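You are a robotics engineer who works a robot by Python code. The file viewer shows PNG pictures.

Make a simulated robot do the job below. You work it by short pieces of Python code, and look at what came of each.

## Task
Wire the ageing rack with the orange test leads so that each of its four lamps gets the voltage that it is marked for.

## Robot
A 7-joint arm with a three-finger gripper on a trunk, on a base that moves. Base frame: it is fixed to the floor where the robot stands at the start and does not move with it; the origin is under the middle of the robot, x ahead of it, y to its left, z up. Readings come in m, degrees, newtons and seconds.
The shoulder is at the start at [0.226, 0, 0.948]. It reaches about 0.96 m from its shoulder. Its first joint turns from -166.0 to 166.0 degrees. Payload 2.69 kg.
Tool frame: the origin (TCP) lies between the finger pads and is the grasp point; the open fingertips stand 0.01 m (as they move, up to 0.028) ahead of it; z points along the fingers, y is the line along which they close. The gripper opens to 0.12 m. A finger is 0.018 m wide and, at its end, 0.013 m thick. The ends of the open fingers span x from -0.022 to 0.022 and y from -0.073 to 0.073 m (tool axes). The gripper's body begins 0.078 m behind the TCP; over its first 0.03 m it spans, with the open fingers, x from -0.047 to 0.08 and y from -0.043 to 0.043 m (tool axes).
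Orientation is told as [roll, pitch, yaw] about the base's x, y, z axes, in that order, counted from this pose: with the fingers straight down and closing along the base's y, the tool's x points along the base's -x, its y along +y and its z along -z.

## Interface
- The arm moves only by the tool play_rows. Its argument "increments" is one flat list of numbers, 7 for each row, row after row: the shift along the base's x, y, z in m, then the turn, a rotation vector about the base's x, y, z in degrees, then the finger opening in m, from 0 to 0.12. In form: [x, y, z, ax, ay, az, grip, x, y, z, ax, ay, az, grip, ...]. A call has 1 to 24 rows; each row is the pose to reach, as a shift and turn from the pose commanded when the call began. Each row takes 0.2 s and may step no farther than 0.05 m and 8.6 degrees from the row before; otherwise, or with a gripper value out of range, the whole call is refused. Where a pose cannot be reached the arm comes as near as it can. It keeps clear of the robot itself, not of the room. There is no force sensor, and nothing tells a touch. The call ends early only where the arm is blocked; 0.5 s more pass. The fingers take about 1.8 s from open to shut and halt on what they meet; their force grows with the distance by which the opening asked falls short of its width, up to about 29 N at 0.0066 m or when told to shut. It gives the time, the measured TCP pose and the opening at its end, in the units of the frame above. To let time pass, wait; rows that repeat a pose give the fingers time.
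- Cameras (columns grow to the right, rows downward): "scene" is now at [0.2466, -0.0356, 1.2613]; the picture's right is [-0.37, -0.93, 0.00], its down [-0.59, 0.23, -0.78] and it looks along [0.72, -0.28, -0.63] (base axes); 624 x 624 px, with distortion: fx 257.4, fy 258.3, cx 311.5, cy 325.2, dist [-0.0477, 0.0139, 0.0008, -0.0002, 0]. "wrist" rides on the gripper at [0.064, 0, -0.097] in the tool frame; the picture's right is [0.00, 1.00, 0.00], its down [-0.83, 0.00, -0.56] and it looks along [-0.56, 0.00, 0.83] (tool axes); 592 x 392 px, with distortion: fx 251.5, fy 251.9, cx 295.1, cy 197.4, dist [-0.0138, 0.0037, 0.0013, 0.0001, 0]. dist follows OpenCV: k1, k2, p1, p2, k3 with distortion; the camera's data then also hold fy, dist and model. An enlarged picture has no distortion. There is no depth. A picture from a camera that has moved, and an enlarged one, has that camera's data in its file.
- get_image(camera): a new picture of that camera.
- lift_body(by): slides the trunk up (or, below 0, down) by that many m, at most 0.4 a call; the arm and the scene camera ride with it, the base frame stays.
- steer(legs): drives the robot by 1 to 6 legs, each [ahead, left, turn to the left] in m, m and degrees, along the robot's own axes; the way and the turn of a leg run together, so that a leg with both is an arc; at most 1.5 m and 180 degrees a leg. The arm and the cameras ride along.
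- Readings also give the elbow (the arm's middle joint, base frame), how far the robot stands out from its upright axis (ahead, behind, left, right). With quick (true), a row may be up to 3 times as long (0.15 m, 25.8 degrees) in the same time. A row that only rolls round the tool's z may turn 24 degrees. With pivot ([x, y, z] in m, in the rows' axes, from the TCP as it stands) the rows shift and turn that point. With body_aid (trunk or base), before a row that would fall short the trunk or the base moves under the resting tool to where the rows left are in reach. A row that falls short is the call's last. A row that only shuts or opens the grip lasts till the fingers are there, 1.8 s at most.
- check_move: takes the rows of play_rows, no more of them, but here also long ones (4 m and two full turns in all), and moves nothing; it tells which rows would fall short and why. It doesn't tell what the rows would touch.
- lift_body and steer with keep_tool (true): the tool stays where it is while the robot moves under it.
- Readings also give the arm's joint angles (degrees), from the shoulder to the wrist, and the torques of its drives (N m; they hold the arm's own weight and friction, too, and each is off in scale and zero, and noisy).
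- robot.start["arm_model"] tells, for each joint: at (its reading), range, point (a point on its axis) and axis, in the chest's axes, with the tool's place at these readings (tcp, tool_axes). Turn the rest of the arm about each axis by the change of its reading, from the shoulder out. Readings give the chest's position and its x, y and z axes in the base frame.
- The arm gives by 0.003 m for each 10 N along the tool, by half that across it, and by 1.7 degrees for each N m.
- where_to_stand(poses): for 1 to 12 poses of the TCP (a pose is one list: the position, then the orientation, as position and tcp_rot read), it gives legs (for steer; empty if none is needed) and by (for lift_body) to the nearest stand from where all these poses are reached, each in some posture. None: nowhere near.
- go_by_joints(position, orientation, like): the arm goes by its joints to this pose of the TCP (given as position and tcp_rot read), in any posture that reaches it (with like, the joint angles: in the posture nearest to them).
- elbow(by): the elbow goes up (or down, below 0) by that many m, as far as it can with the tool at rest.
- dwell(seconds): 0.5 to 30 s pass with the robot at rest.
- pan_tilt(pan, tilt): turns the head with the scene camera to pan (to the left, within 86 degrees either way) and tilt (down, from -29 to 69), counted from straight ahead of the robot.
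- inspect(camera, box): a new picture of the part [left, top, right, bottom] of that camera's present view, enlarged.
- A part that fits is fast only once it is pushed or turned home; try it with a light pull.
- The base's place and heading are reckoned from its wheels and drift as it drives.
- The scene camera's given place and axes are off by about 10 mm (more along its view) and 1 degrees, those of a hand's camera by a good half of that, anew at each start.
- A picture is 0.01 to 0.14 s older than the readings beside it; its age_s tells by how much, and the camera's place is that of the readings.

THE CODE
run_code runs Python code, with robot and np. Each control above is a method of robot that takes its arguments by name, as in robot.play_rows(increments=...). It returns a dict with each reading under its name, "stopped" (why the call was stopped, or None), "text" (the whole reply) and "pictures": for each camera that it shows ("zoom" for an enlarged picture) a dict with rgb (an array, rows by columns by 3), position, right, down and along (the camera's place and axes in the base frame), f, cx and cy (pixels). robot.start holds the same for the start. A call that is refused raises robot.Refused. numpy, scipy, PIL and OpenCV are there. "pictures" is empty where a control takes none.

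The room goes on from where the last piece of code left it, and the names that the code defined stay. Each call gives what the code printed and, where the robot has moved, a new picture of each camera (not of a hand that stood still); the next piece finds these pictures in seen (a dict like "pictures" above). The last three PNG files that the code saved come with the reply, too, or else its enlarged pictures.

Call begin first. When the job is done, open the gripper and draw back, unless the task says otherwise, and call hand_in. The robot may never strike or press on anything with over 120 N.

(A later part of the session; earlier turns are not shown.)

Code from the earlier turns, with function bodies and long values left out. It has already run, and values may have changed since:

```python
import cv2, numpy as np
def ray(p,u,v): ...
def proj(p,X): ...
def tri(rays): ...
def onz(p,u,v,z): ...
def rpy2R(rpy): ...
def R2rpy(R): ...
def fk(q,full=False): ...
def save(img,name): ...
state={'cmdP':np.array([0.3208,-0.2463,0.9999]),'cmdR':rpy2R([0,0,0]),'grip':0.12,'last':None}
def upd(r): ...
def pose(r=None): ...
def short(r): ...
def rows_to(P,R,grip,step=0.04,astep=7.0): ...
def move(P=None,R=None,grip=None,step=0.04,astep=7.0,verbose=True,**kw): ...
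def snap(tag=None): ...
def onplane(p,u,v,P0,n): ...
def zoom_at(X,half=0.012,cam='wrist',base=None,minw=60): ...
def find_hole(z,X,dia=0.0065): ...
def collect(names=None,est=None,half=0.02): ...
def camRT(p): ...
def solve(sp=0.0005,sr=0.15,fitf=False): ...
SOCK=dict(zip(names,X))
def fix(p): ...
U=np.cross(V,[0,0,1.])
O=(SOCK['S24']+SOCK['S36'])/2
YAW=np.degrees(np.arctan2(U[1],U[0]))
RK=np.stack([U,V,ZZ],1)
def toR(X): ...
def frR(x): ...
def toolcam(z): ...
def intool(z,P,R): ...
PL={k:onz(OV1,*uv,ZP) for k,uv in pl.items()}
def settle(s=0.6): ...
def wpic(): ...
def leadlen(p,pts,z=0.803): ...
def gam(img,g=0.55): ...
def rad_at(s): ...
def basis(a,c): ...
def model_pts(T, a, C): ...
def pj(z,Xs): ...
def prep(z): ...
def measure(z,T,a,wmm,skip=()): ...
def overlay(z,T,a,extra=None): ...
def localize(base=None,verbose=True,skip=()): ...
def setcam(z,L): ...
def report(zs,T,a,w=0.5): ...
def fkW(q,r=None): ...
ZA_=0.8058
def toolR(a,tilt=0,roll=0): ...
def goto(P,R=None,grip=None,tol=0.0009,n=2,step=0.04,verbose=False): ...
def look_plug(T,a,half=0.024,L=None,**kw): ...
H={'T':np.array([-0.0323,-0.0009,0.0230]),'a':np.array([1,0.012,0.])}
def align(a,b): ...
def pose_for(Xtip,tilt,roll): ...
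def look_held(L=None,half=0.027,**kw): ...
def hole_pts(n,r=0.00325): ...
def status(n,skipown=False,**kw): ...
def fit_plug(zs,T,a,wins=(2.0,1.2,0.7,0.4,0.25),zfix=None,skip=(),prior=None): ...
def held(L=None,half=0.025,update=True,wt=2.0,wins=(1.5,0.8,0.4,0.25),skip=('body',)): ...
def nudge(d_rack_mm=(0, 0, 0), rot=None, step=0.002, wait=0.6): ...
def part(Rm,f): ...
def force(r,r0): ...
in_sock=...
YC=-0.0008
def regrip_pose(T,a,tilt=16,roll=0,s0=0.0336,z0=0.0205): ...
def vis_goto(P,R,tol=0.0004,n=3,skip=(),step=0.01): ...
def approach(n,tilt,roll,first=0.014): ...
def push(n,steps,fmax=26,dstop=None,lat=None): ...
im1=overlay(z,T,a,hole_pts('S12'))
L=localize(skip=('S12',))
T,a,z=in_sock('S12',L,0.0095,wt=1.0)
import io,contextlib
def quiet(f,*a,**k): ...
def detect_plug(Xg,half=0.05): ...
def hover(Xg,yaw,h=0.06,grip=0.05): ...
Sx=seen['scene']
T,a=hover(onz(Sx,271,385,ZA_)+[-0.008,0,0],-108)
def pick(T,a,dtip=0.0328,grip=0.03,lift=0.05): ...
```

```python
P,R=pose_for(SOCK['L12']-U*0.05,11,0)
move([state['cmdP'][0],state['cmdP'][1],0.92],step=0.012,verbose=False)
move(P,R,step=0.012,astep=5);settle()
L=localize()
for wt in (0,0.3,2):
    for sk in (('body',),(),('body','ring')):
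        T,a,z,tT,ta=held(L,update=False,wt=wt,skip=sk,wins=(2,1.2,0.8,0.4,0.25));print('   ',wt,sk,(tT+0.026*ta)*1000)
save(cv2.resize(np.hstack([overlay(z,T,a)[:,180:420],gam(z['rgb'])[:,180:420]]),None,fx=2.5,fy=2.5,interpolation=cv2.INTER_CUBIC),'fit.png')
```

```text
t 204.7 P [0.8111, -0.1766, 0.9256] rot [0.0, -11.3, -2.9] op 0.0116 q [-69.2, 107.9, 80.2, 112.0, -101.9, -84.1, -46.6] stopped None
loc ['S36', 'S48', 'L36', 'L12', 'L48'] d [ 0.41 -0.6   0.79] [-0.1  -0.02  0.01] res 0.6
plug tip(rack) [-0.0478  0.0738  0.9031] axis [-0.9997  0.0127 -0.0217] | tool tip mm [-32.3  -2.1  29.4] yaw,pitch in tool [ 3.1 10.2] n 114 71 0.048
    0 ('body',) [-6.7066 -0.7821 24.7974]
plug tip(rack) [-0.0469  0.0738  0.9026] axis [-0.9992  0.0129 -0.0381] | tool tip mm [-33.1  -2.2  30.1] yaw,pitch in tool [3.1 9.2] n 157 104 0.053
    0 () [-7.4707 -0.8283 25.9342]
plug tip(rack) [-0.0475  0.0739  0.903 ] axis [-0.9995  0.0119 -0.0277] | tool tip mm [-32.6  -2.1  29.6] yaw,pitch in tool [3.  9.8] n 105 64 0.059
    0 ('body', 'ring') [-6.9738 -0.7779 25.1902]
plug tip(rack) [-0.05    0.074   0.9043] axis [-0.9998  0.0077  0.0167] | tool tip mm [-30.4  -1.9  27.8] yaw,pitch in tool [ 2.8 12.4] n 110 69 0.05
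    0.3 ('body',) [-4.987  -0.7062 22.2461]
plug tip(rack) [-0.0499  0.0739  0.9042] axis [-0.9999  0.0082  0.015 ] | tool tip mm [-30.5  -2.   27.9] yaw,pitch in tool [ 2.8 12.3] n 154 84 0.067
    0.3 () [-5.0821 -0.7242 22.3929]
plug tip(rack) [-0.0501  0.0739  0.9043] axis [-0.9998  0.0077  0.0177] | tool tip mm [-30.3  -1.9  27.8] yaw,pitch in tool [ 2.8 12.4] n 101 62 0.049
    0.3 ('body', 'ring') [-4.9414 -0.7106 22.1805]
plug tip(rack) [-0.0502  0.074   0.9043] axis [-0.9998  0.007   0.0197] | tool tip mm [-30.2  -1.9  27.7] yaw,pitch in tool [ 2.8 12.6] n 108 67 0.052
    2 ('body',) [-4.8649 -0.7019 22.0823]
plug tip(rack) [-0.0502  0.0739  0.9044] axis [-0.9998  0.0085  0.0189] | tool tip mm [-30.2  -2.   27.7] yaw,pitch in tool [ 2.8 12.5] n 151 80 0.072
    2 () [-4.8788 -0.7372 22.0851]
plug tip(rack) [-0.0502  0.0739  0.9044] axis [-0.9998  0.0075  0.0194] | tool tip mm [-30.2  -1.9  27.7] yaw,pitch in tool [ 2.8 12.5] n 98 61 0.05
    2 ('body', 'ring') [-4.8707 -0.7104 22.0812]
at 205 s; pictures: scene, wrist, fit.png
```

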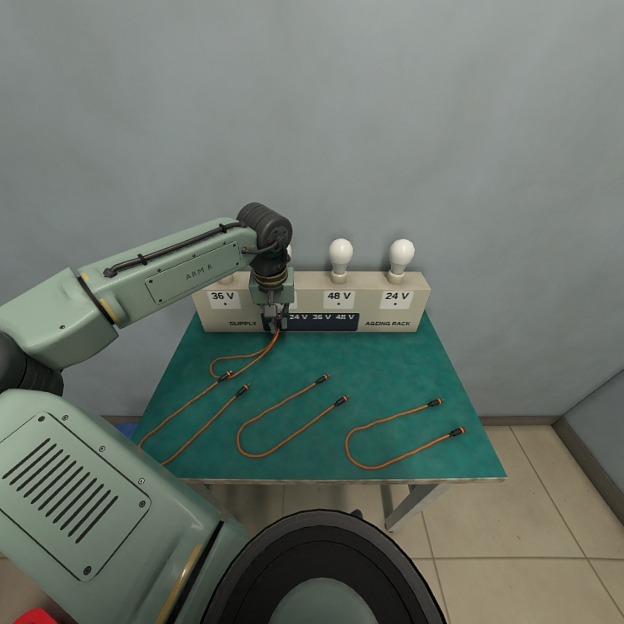

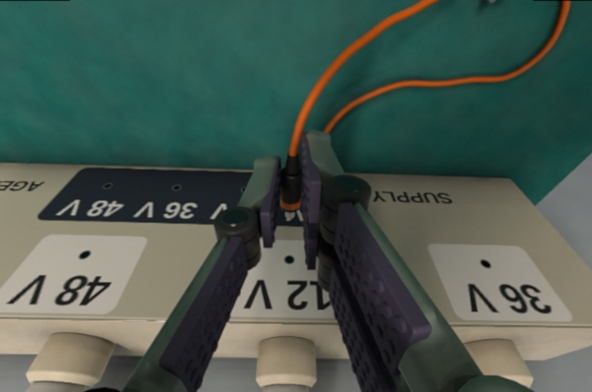

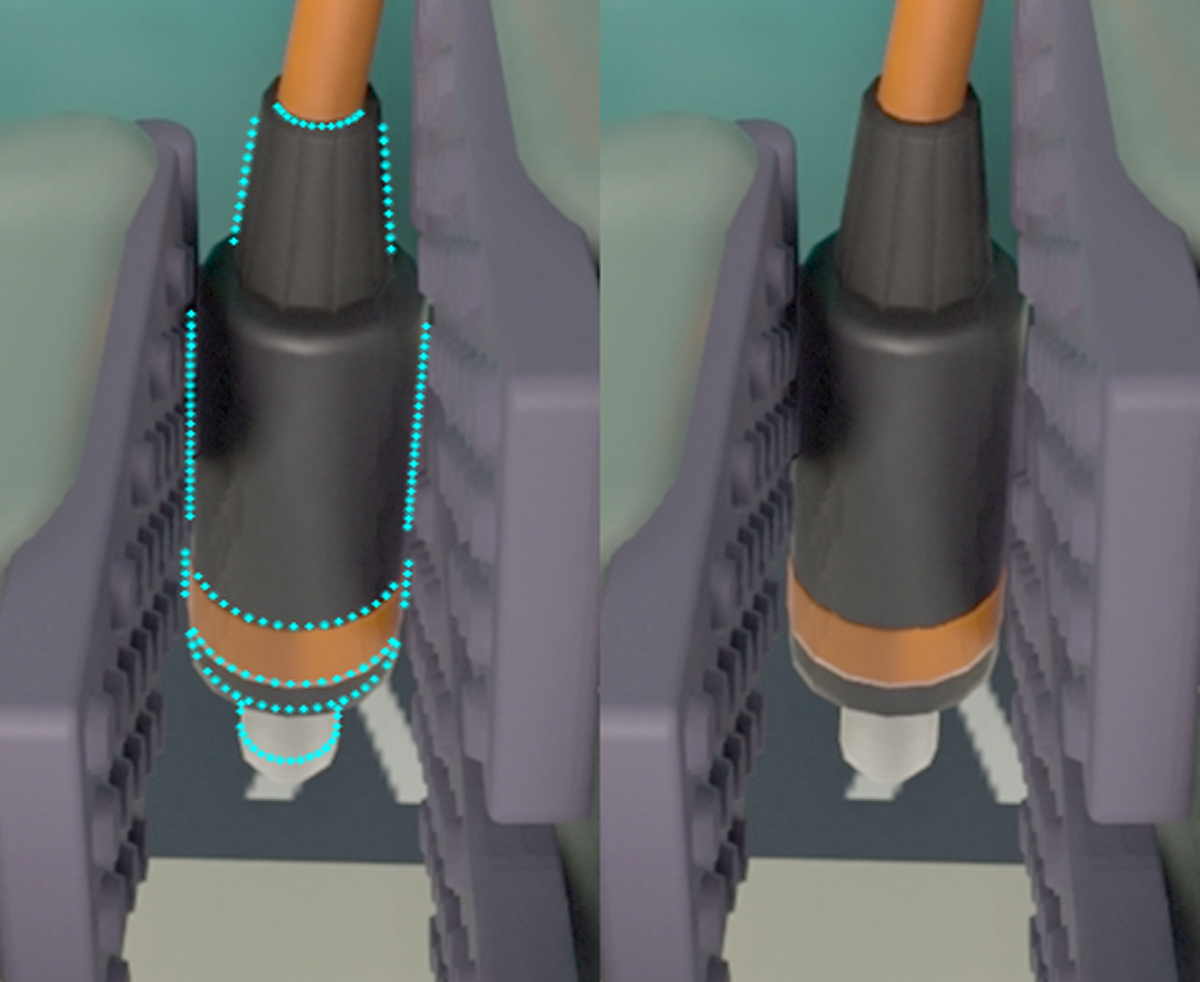

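```python
H['piv']=(0.026,0.0232);held(L)
def approach(n,tilt,roll,first=0.014,tol=0.0006):
    P,R=pose_for(SOCK[n]-U*first,tilt,roll)
    move(P,R,step=0.015,astep=5,verbose=False);settle()
    def st(own):
        L,T,a,z,e=quiet(status,n,own);print('tip',(e*1000).round(2),'dir',np.degrees((RK.T@a)[1:]).round(1),'inhand',(H['T']*1000).round(1),np.degrees([np.arctan2(H['a'][1],H['a'][0]),np.arcsin(-H['a'][2])]).round(1),'n',L['n']);return L,T,a,z,e
    L,T,a,z,e=st(False)
    nudge(np.array([-6,0,0])-e*1000,part(align(a,-U),0.8),step=0.004);L,T,a,z,e=st(False)
    for i in range(3):
        tgt=np.array([max(e[0]*1000,-2.5) if i else -3.0,0,0])
        nudge((tgt-e*1000)*[1,0.6,0.6],part(align(a,-U),0.4));L,T,a,z,e=st(True)
        if np.hypot(e[1],e[2])<tol: break
    save(np.hstack([overlay(z,T,a,hole_pts(n)),gam(z['rgb'])]),'fit.png')
    return L,T,a,z,e
L,T,a,z,e=approach('L12',11,0)
ref=state['last']
L,T,a,z,e=push('L12',[1.5,1.5,1.2,1.2],fmax=3,dstop=2.0,lat=-e[1:]*500)
```

```text
plug tip(rack) [-0.0492  0.0739  0.9038] axis [-1.      0.0091  0.0036] | tool tip mm [-31.1  -2.   28.4] yaw,pitch in tool [ 2.9 11.6] n 110 70 0.063
tip [-13.98  -1.12  -0.04] dir [ 0.  -0.1] inhand [-31.1  -2.   28.4] [ 2.9 11.6] n 6
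tip [-5.84  0.18 -0.24] dir [-0.  -0.2] inhand [-31.1  -2.   28.4] [ 2.8 11.5] n 5
tip [-3.16  0.3  -0.31] dir [-0.1 -0.2] inhand [-31.1  -1.9  28.4] [ 2.7 11.5] n 5
tip [-1.75  0.2   0.24] dir [-0.3 -1. ] inhand [-31.2  -1.7  28. ] F [ 0.7  0.8 -0.3] lag [0.2 0.8 0.7] op 0.0116 n 5
tip [-0.57 -0.09  0.32] dir [-0.1 -1.1] inhand [-31.2  -1.9  28. ] F [2.3 0.2 0.4] lag [0.5 0.9 0.6] op 0.0116 n 5
tip [-0.07  0.2   0.25] dir [-0.5 -0.9] inhand [-31.1  -1.6  28. ] F [3.1 0.2 0.6] lag [1.1 1.  0.6] op 0.0116 n 5
at 213 s; pictures: scene, wrist, fit.png
```

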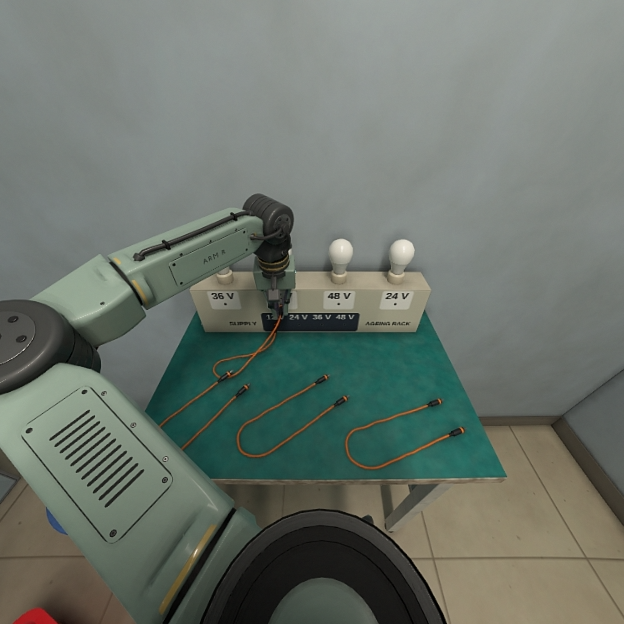

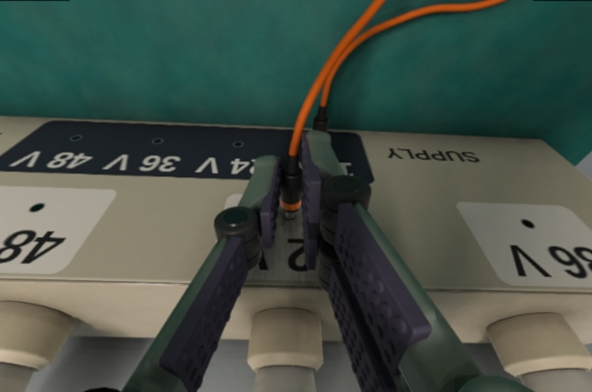

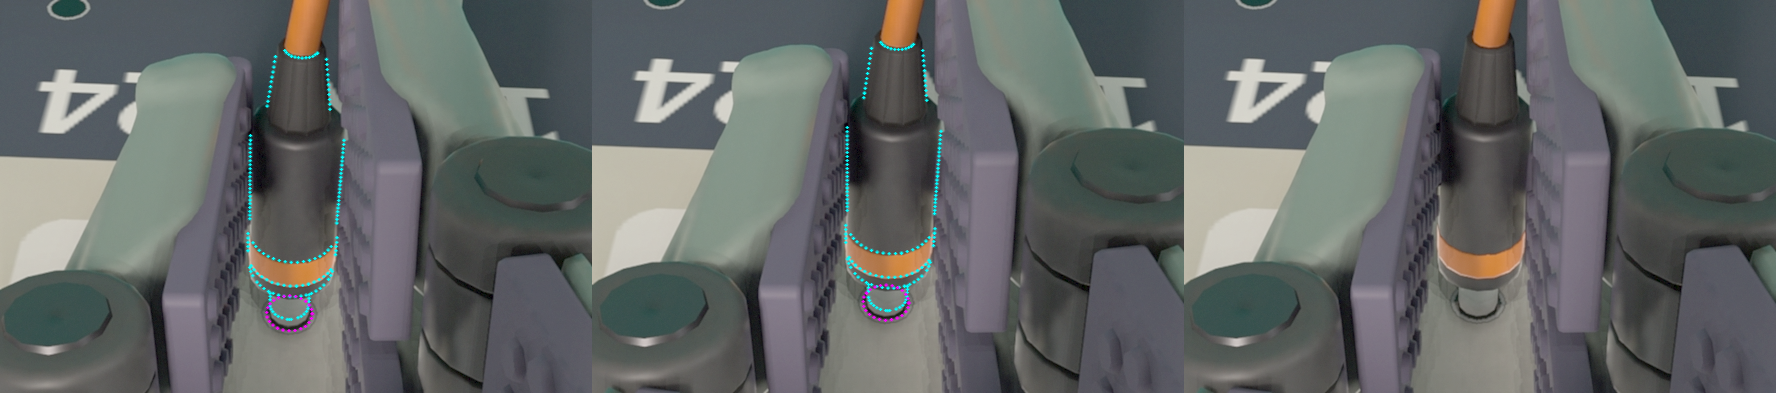

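```python
L,T,a,z,e=push('L12',[2,2,2,2,2],fmax=13)
```

```text
tip [1.21 0.19 0.25] dir [-0.5 -0.7] inhand [-31.2  -1.6  28. ] F [3.6 0.4 0.5] lag [1.8 0.9 0.5] op 0.0116 n 5
tip [ 2.11 -0.06  0.36] dir [-0.1 -0.6] inhand [-31.2  -1.9  27.9] F [7.3 0.8 0.6] lag [2.8 0.9 0.2] op 0.0116 n 5
tip [3.2  0.1  0.34] dir [-0.5 -0.2] inhand [-31.2  -1.6  28. ] F [11.3  1.3  0.2] lag [3.6 1.  0. ] op 0.0116 n 5
tip [6.01 0.04 0.61] dir [-0.3 -0.4] inhand [-31.2  -1.7  28. ] F [ 9.6  1.9 -0. ] lag [ 2.8  0.9 -0.1] op 0.0116 n 5
tip [ 6.96 -0.02  0.67] dir [-0.6 -0.2] inhand [-31.2  -1.6  28. ] F [11.8  0.3  0.4] lag [ 3.8  1.1 -0.3] op 0.0116 n 5
at 218 s; pictures: scene, wrist, fit.png
```

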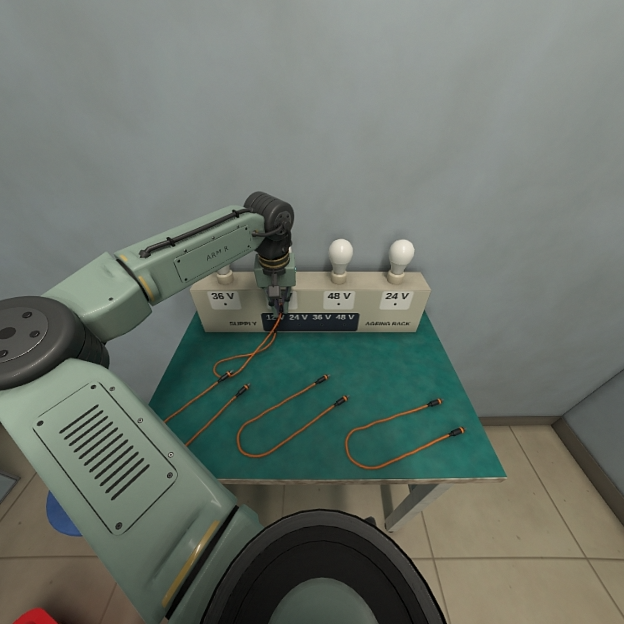

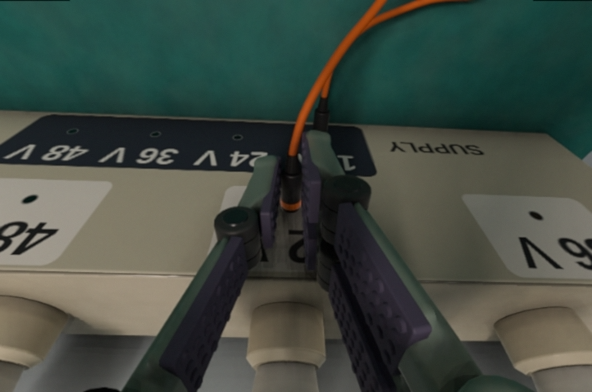

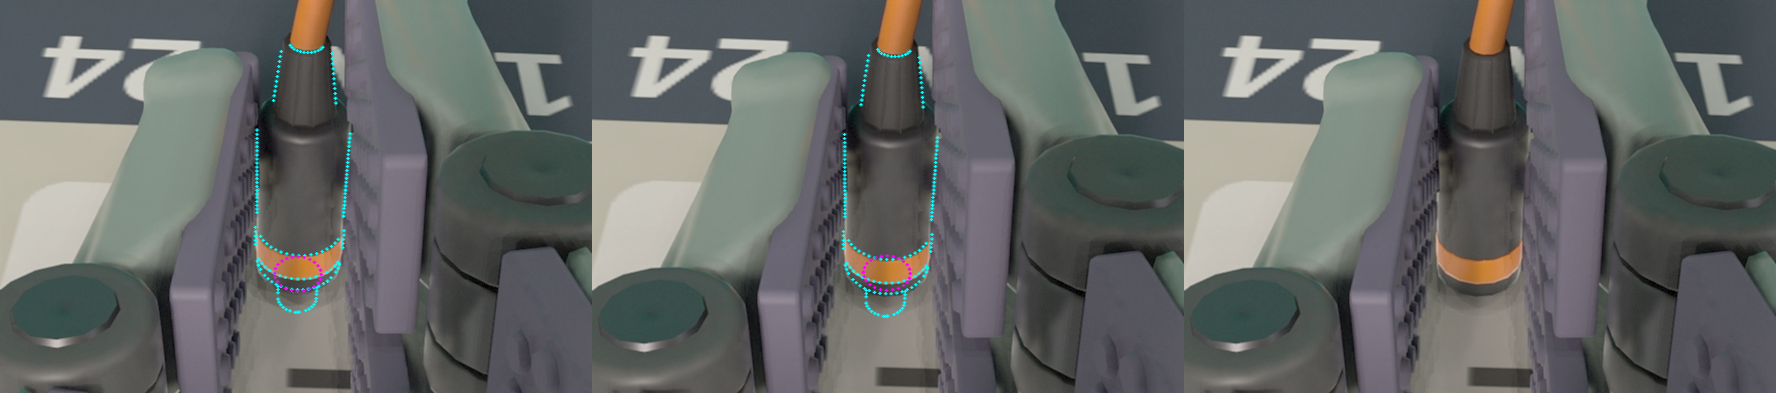

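```python
L,T,a,z,e=push('L12',[1.8,1.5,1.5,1.5],fmax=19)
```

```text
tip [ 7.07 -0.17  0.67] dir [-0.8  0.2] inhand [-31.1  -1.6  28. ] F [17.8  0.4 -0.1] lag [ 5.3  1.3 -0.5] op 0.0116 n 5
tip [ 7.1  -0.13  0.75] dir [-0.8  0.9] inhand [-30.9  -1.5  28.2] F [20.5  1.5 -0.1] lag [ 6.5  1.2 -1. ] op 0.0116 n 5
at 220 s; pictures: scene, wrist, fit.png
```

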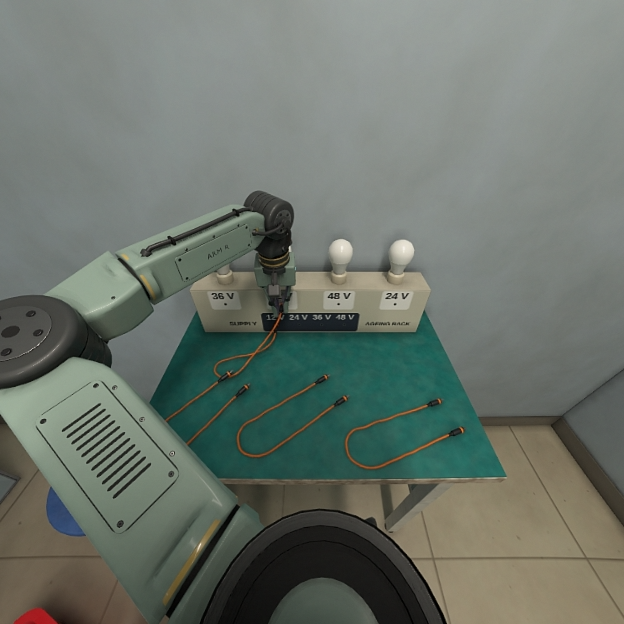

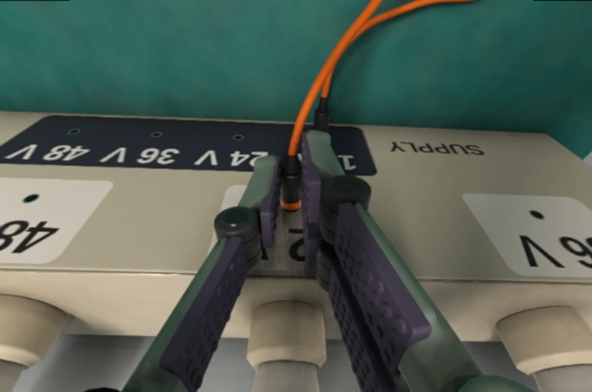

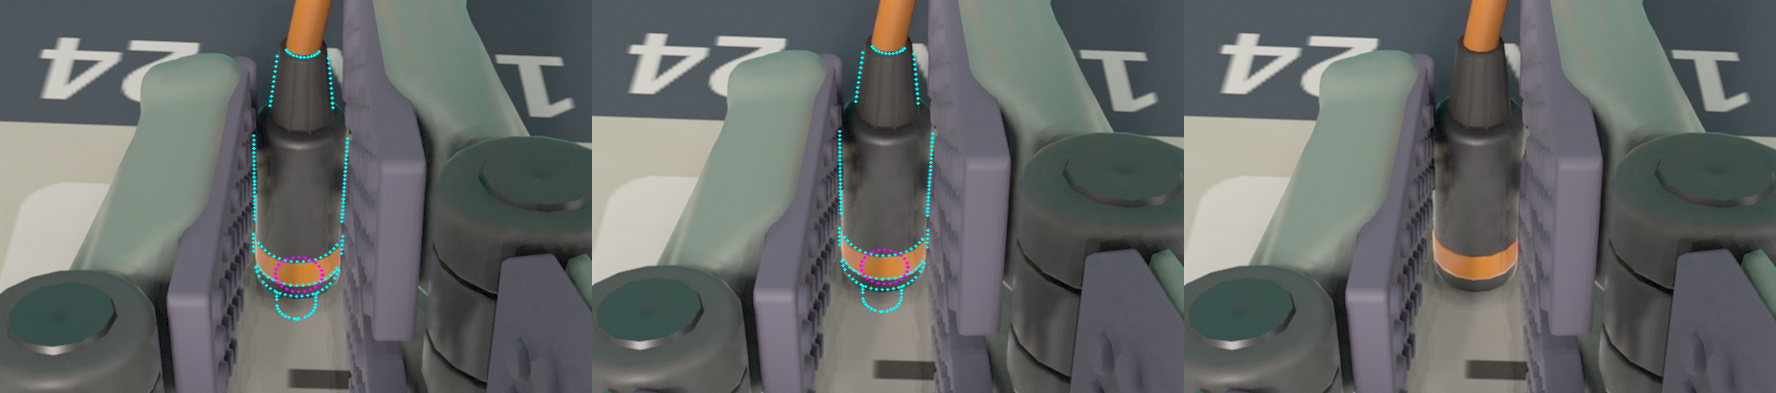

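```python
L,T,a,z,e=push('L12',[-6.2,-1.0,-0.8],fmax=99,lat=(-0.6,0.3))
L,T,a,z,e=push('L12',[6.0,-4.3],fmax=99)
def release_and_view(n,views,depth=0.0092):
    move(grip=0.028,verbose=False);settle(0.8);zs=[]
    def shot():
        L=localize(skip=(n,),verbose=False);z=setcam(zoom_at(SOCK[n]-U*0.014,half=0.024,base=L['base'],minw=30),L);zs.append(z);print('  n',L['n'])
    shot()
    move(state['cmdP']-state['cmdR'][:,2]*0.04-U*0.012,step=0.01,verbose=False)
    s=toR(SOCK[n])
    for d,rpy in views:
        move(frR(s+np.array(d)),rpy,grip=0.1,step=0.02,verbose=False);settle();shot()
    T,a,inf=fit_plug(zs,SOCK[n]+U*depth,-U,wins=(2,1.2,0.8,0.5,0.4),skip=('pin','tip'))
    print(n,'tip rel socket',(RK.T@(T-SOCK[n])*1000).round(2),'dir',np.degrees((RK.T@a)[1:]).round(1),inf['med'])
    save(np.vstack([np.hstack([overlay(z,T,a) for z in zs]),np.hstack([gam(z['rgb']) for z in zs])]),'fit.png');return zs
zs=release_and_view('L12',[([-0.075,-0.06,0.045],[30,-15,YAW+25])])
```

```text
tip [ 7.01 -0.19  0.72] dir [-0.9  0.1] inhand [-30.8  -1.5  28.4] F [ 3.4  0.5 -1.4] lag [ 0.8  0.8 -0.1] op 0.0116 n 5
tip [ 6.99 -0.14  0.57] dir [-0.9  0.3] inhand [-30.8  -1.5  28.5] F [ 0.1  0.5 -1.7] lag [-0.1  0.8  0. ] op 0.0116 n 5
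tip [ 6.95 -0.2   0.59] dir [-0.9  0.1] inhand [-30.8  -1.6  28.5] F [-3.3  0.7  0.2] lag [-0.8  0.8  0.1] op 0.0116 n 5
tip [ 7.06 -0.25  0.69] dir [-1.   0.8] inhand [-30.8  -1.5  28.4] F [13.8 -1.  -0.7] lag [ 4.7  0.9 -0.5] op 0.0116 n 5
tip [ 7.03 -0.22  0.63] dir [-1.   0.5] inhand [-30.8  -1.5  28.5] F [ 2.5 -0.3  0.3] lag [ 0.7  0.9 -0.2] op 0.0116 n 5
  n 5
  n 3
L12 tip rel socket [ 9.18  0.27 -0.07] dir [-1.4 -2.1] 0.055414930923090064
at 232 s; pictures: scene, wrist, fit.png
```

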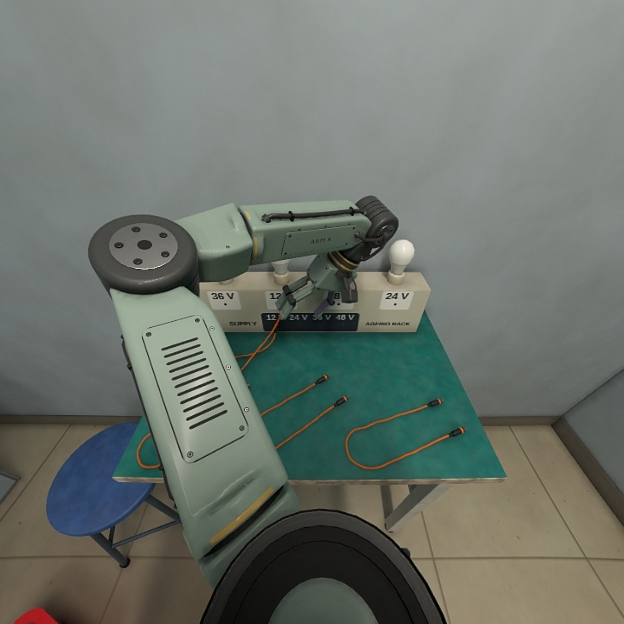

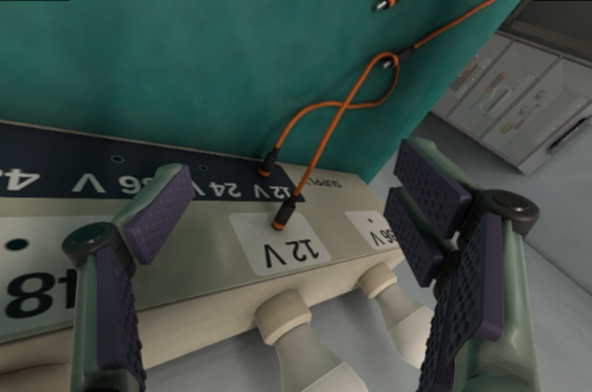

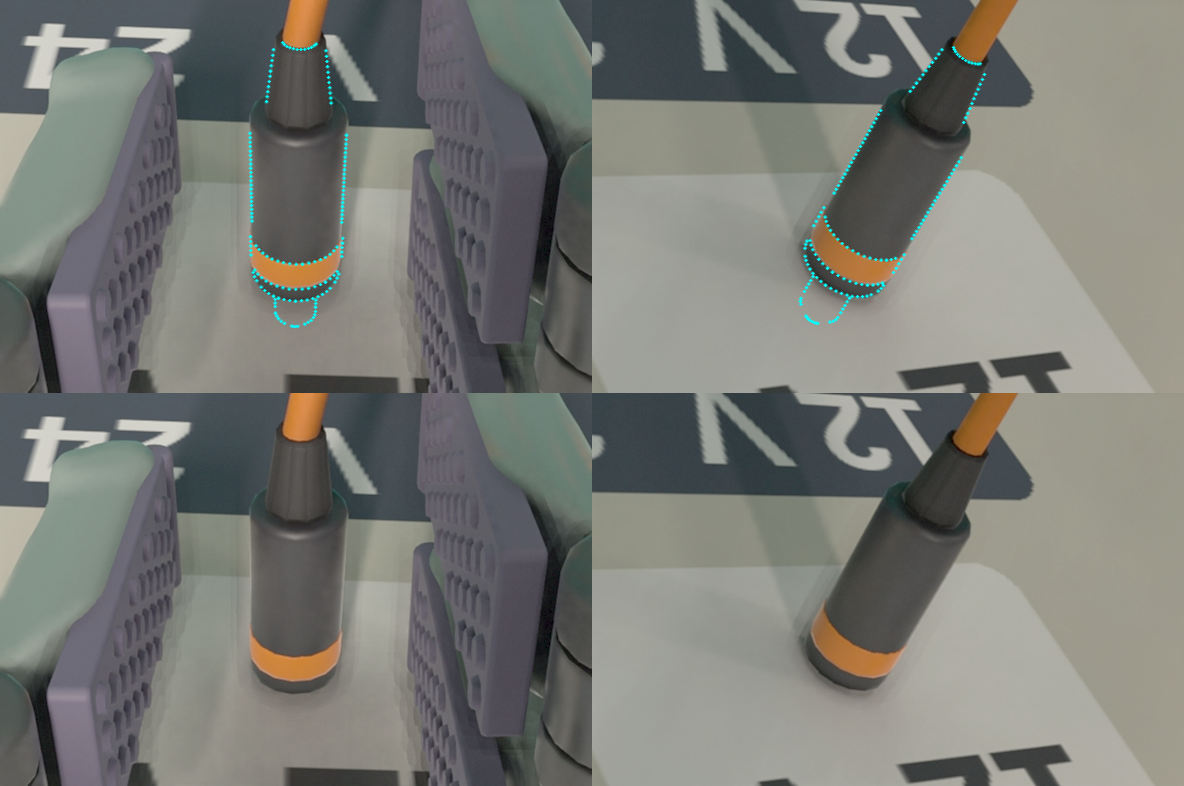

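```python
move(frR([-0.12,-0.02,0.95]),[0,0,YAW],grip=0.05,step=0.02)
T,a=hover(PL['B1'],-60)
```

```text
t 233.8 P [0.7672, -0.2695, 0.9501] rot [-0.2, -0.2, -5.1] op 0.0498 q [-55.0, 103.9, 74.1, 109.4, -108.6, -99.6, -57.3] stopped None
t 237.1 P [0.714, -0.2679, 0.8878] rot [0.1, -0.2, -60.1] op 0.0498 q [-60.0, 99.7, 77.8, 123.1, -104.8, -94.7, -9.0] stopped None
plug tip(rack) [-0.1537 -0.0469  0.8058] axis [-0.5759  0.8175  0.0001] | tool tip mm [-29.1   1.1  80.3] yaw,pitch in tool [-0.1  0. ] n 164 142 0.019
at 238 s; pictures: scene, wrist, fit.png
```

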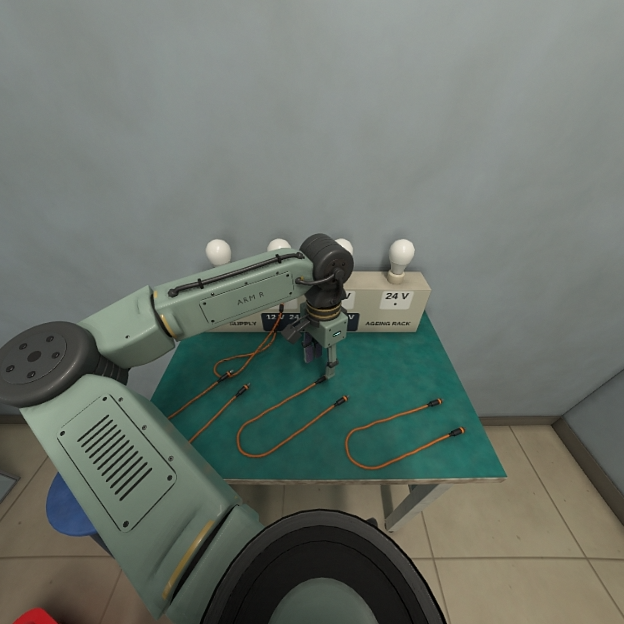

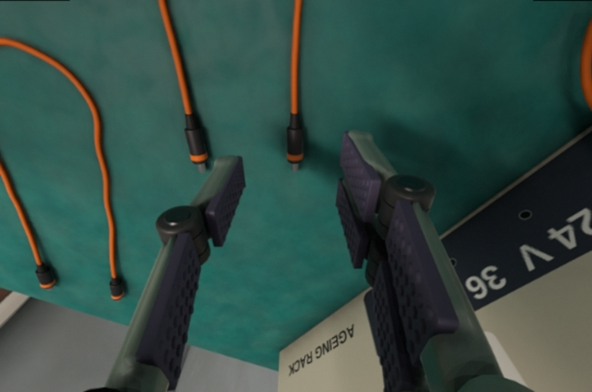

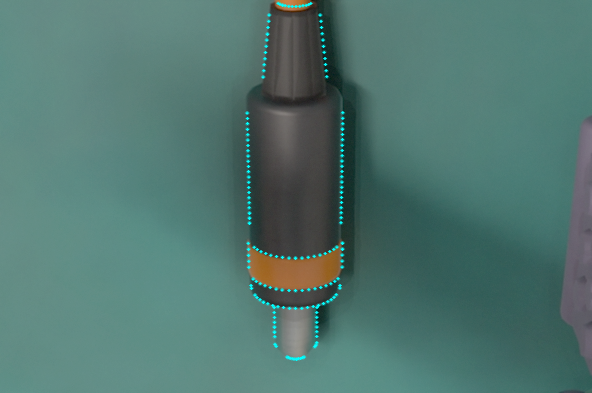

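```python
pick(T,a,dtip=0.0287)
print('free fit');held(update=False,wt=0);
```

```text
plug tip(rack) [-0.1535 -0.0489  0.8058] axis [-0.5769  0.8168 -0.0002] | tool tip mm [-29.8  -2.1  51.1] yaw,pitch in tool [-0.2  0. ] n 162 135 0.03
plug tip(rack) [-0.1541 -0.049   0.8058] axis [-0.5766  0.817  -0.    ] | tool tip mm [-28.1  -0.3  32.3] yaw,pitch in tool [-0.2  0. ] n 164 118 0.053
plug tip(rack) [-0.1535 -0.0484  0.8058] axis [-0.5774  0.8164  0.0003] | tool tip mm [-28.3  -0.4  22.9] yaw,pitch in tool [-0.2 -0.1] n 166 109 0.048
plug tip(rack) [-0.1545 -0.0478  0.8058] axis [-0.5778  0.8162  0.0003] | tool tip mm [-27.8  -1.3  22.3] yaw,pitch in tool [ 0.2 -0.1] n 159 122 0.053
plug tip(rack) [-0.1539 -0.0487  0.8043] axis [-0.5781  0.8159  0.0002] | tool tip mm [-28.9  -1.3  23.7] yaw,pitch in tool [ 0.2 -0.1] n 167 105 0.041
piv z 0.022325486618749977 0.023793018714548853
opening 0.0114
plug tip(rack) [-0.1513 -0.0478  0.8528] axis [-0.5792  0.8152  0.0035] | tool tip mm [-28.5  -0.8  22.7] yaw,pitch in tool [ 0.2 -0.1] n 122 93 0.036
opening 0.0114 [-59.6, 99.1, 79.1, 122.8, -103.6, -94.3, -9.3]
free fit
plug tip(rack) [-0.1506 -0.0488  0.8519] axis [-0.5791  0.8144 -0.0375] | tool tip mm [-29.6  -0.8  23.6] yaw,pitch in tool [ 0.2 -2.4] n 123 114 0.021
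at 247 s; pictures: scene, wrist, fit.png
```

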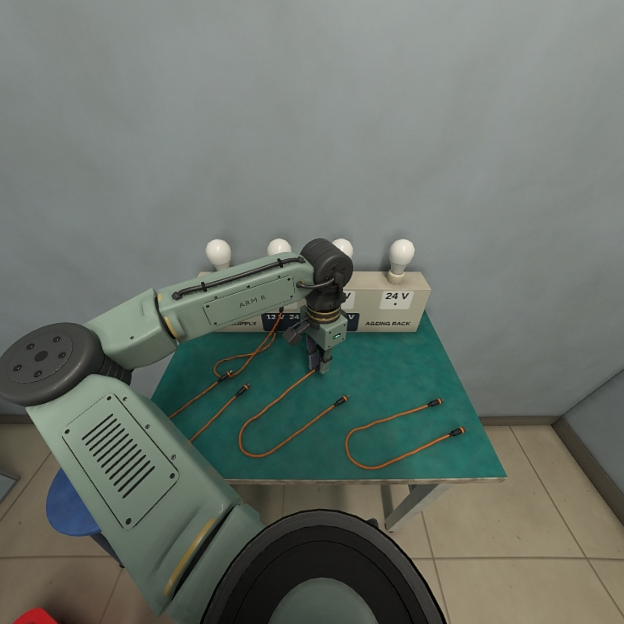

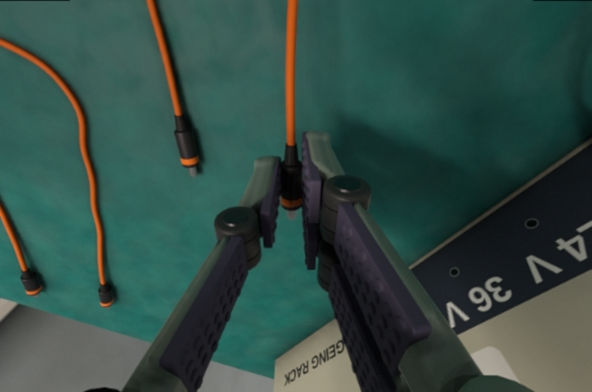

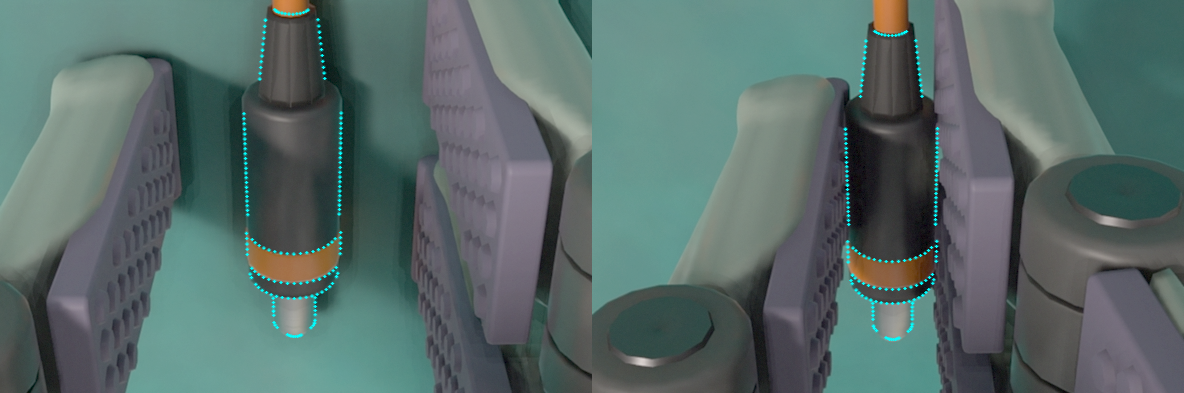

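```python
move([state['cmdP'][0],state['cmdP'][1],0.91],step=0.012,verbose=False)
P,R=pose_for(SOCK['L48']-U*0.04,0,20);move(P,R,step=0.012,astep=5)
L,T,a,z,e=approach('L48',0,20)
ref=state['last']
L,T,a,z,e=push('L48',[3,2,2,1.5,1.2,1.2,1],fmax=8.5,dstop=4.2,lat=-e[1:]*600)
```

```text
t 250.5 P [0.8149, -0.3205, 0.9265] rot [-19.9, 0.2, -5.4] op 0.0114 q [-53.1, 98.9, 78.1, 100.7, -114.4, -84.9, -49.3] stopped None
tip [-13.68  -0.63  -0.52] dir [-0.1 -0.3] inhand [-28.4  -0.9  22.6] [ 0.3 -0.3] n 4
tip [-6.41  0.52 -0.58] dir [-0.1 -0.1] inhand [-28.4  -0.9  22.7] [ 0.2 -0.1] n 4
tip [-2.8  -0.43  0.91] dir [-0.2 -0.3] inhand [-28.4  -0.8  22.6] [ 0.2 -0.4] n 3
tip [-2.91 -0.74 -0.39] dir [0.3 0.3] inhand [-28.4  -0.8  22.6] [ 0.2 -0.4] n 3
tip [-1.96  0.29  0.48] dir [0.3 0.2] inhand [-28.4  -0.8  22.6] [ 0.2 -0.4] n 3
tip [ 1.58 -0.51 -1.14] dir [0.8 1.7] inhand [-28.4  -0.8  23.3] F [ 1.4 -0.5  0.1] lag [-1.   1.1  0.7] op 0.0114 n 3
tip [ 3.1  -0.52 -1.11] dir [0.3 1.6] inhand [-28.4  -0.8  23.3] F [ 2.4 -0.   0.4] lag [-0.4  1.3  0.8] op 0.0114 n 3
tip [ 4.03 -0.53 -1.18] dir [0.4 1.8] inhand [-28.4  -0.8  23.4] F [ 4.8 -0.4  0.3] lag [0.6 1.3 0.8] op 0.0114 n 3
tip [ 4.89 -0.49 -1.26] dir [0.5 2. ] inhand [-28.3  -0.8  23.4] F [ 7.  -0.7  0.1] lag [1.2 1.2 0.7] op 0.0114 n 3
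at 262 s; pictures: scene, wrist, fit.png
```

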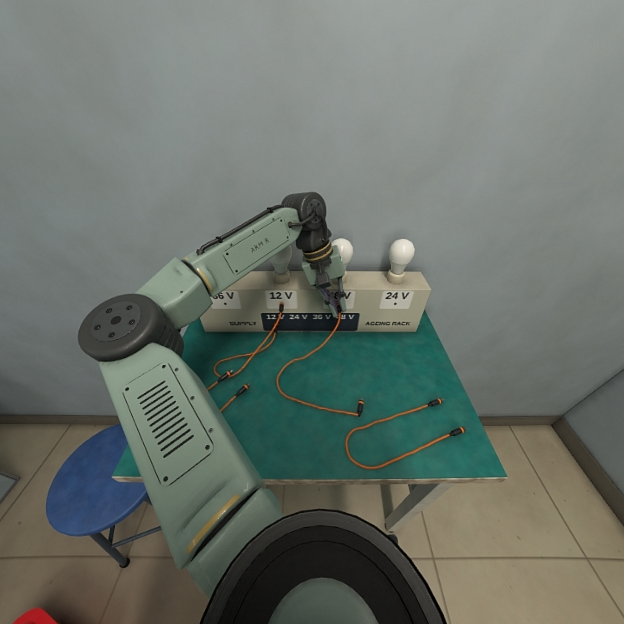

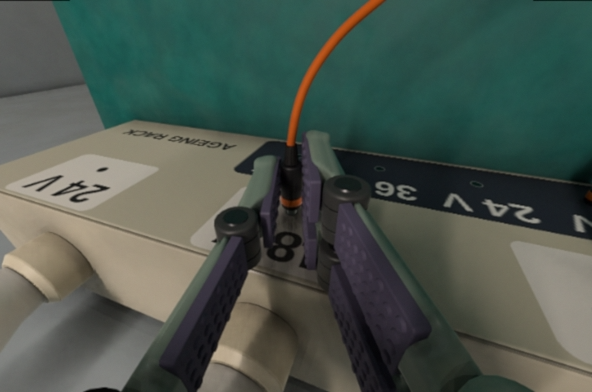

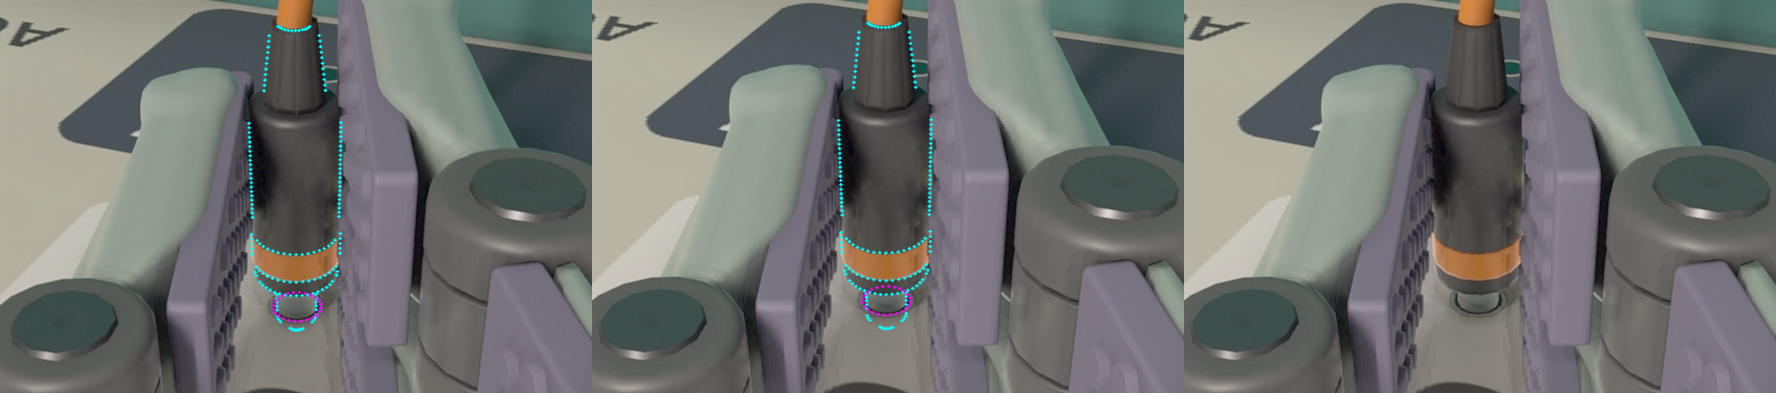

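```python
def relax(n):
    for i in range(3):
        F=force(state['last'],ref)
        if abs(F[0])<1.5: break
        nudge((-F[0]*0.3,0,0))
    print('relaxed F',force(state['last'],ref))
def regrip(n,depth,tilt=16,roll=0,s0=0.0336):
    global ref
    move(grip=0.026,verbose=False);settle(0.8)
    L=localize(skip=(n,),verbose=False);T,a,z=quiet(in_sock,n,L,depth,wt=1.0);zs=[z]
    print('free plug',(RK.T@(T-SOCK[n])*1000).round(2),np.degrees((RK.T@a)[1:]).round(1))
    P,R,Tt,at=regrip_pose(T,a,tilt,roll,s0)
    move(state['cmdP']-U*0.004,verbose=False)
    move(P-U*0.003,R,step=0.01,astep=4,verbose=False);settle()
    L=localize(skip=(n,),verbose=False);zs.append(setcam(zoom_at(T+0.022*a,half=0.025,base=L['base'],minw=30),L))
    def pr(Tn,an):
        s=((O-Tn)@U)/(an@U);return (RK.T@(Tn+s*an-SOCK[n]))[1:]*1e3*0.7
    T,a,inf=fit_plug(zs,T,a,wins=(1.5,0.8,0.5,0.4),skip=('pin','tip'),prior=pr)
    print('two-view plug',(RK.T@(T-SOCK[n])*1000).round(2),np.degrees((RK.T@a)[1:]).round(1),inf['med'])
    P,R,Tt,at=regrip_pose(T,a,tilt,roll,s0)
    for i in range(3):
        e=P-L['Pt'];er=R@L['Rt'].T
        if np.linalg.norm(e)<0.0007: break
        move(state['cmdP']+e*(1 if i==0 else 0.6),part(er,0.7)@state['cmdR'],step=0.003,verbose=False);settle();L=localize(skip=(n,),verbose=False)
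    H['T']=L['Rt'].T@(T-L['Pt']);H['a']=L['Rt'].T@a;H['piv']=(0.027,(H['T']+0.027*H['a'])[2]);print('in hand',H['T']*1000,H['piv'],'wanted',Tt*1000)
    ref=state['last'];z=setcam(zoom_at(T+0.022*a,half=0.025,base=L['base'],minw=30),L)
    save(np.hstack([overlay(zz,T,a,hole_pts(n)) for zz in zs+[z]]),'fit.png')
    return T,a
L,T,a,z,e=push('L48',[1.0],fmax=99)
relax('L48')
T,a=regrip('L48',0.0046)
```

```text
tip [ 5.35 -0.51 -1.22] dir [0.6 2. ] inhand [-28.4  -0.8  23.4] F [ 8.1 -0.9 -0.2] lag [1.7 1.2 0.7] op 0.0114 n 3
relaxed F [-0.  -0.6  2.3]
free plug [ 3.95 -0.18 -0.25] [1.1 3.5]
two-view plug [ 4.72 -0.18 -0.46] [0.4 1.7] 0.07929973015132172
in hand [-32.0884  -1.5069  29.9884] (0.027, np.float64(0.022628206836277226)) wanted [-32.2984  -0.8     29.7614]
at 275 s; pictures: scene, wrist, fit.png
```

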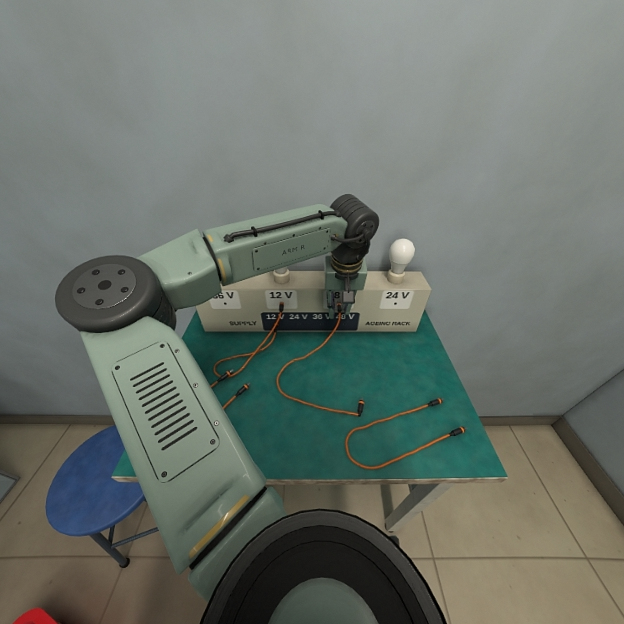

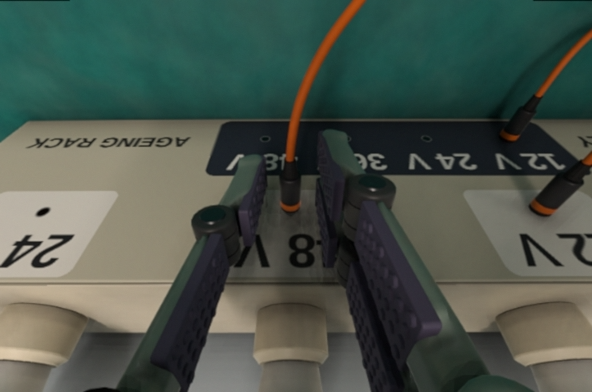

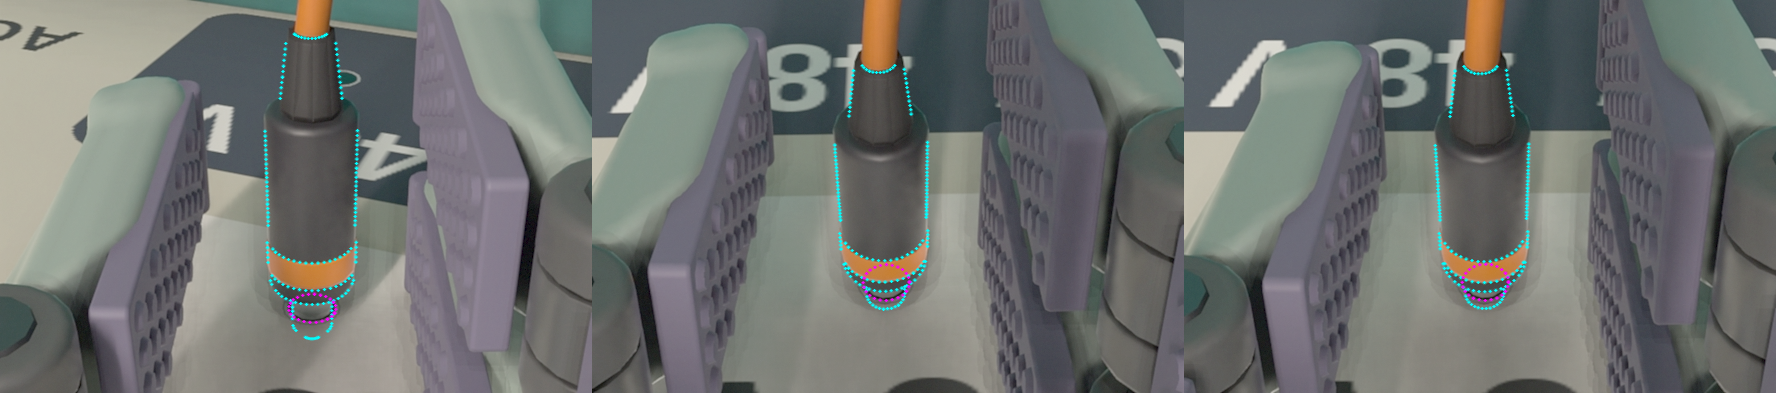

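```python
def close_and_pull(n,T,a):
    global ref
    ref=state['last'];move(grip=0.0,verbose=False);settle();print('op',state['last']['opening'],'F',force(state['last'],ref))
    ar=RK.T@a
    for i in range(3):
        nudge(ar*3.5);print('F',force(state['last'],ref))
    nudge(ar*8.0,step=0.004);ref=state['last']
    L,T,a,z,e=status(n);print('free:');held(L,update=False,wt=0)
    save(np.hstack([overlay(z,T,a,hole_pts(n)),gam(z['rgb'])]),'fit.png')
def reseat(n,T,a,d):
    move(state['cmdP']+state['cmdR']@np.array(d)*1e-3,verbose=False);settle();L=localize(skip=(n,),verbose=False)
    H['T']=L['Rt'].T@(T-L['Pt']);H['a']=L['Rt'].T@a;H['piv']=(0.027,(H['T']+0.027*H['a'])[2]);print('in hand',H['T']*1000,H['piv'])
reseat('L48',T,a,[0.2,-0.5,0.8])
close_and_pull('L48',T,a)
move(state['cmdP']-U*0.02,step=0.01,verbose=False)
P,R=pose_for(SOCK['S36']-U*0.035+[0,0,0.01],16,-15);move(P,R,step=0.012,astep=4)
P,R=pose_for(SOCK['S24']-U*0.03,16,-15);move(P,R,step=0.012,astep=4)
L,T,a,z,e=approach('S24',16,-15)
```

```text
in hand [-32.3568  -0.4866  29.0364] (0.027, np.float64(0.021674380185932367))
op 0.0116 F [ 0.5 -2.1  0. ]
F [ 0. -3.  1.]
F [ 0.  -0.1  0.1]
F [ 0.4 -0.1 -0.9]
loc ['S24', 'S36', 'L48', 'L24'] d [0.97 0.74 0.63] [-0.05 -0.03  0.02] res 0.7
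plug tip(rack) [-0.0141 -0.0753  0.9048] axis [-0.999   0.0273  0.0352] | tool tip mm [-32.4  -1.3  29.2] yaw,pitch in tool [ 1.4 16.1] n 111 60 0.066
>> tip rel socket mm [-14.14  -0.36  -0.14] tail dir deg (left,up) [1.6 2. ] tq [0.24, 16.04, -10.11, -3.11, 0.3, 0.2, -0.05]
free:
plug tip(rack) [-0.0165 -0.0753  0.906 ] axis [-0.9974  0.0312  0.0646] | tool tip mm [-30.4  -1.4  27.4] yaw,pitch in tool [ 1.7 17.8] n 106 70 0.05
t 285.1 P [0.8111, -0.2894, 0.8617] rot [15.6, -16.2, -8.3] op 0.0116 q [-47.0, 106.6, 90.3, 116.9, -83.9, -90.4, -68.7] stopped None
t 286.7 P [0.8213, -0.228, 0.8499] rot [15.5, -16.1, -8.3] op 0.0116 q [-55.7, 105.1, 90.9, 117.9, -81.3, -87.4, -61.6] stopped None
tip [-13.08  -1.56   0.05] dir [ 0.5 -0.9] inhand [-32.6  -1.4  28.8] [ 1.7 15.2] n 3
tip [-5.88 -0.04 -0.4 ] dir [-0.1  0. ] inhand [-32.6  -1.4  28.7] [ 1.7 15.2] n 3
tip [-3.57  0.1   0.49] dir [-0.  0.] inhand [-32.6  -1.4  28.7] [ 1.7 15.2] n 2
at 291 s; pictures: scene, wrist, fit.png
```

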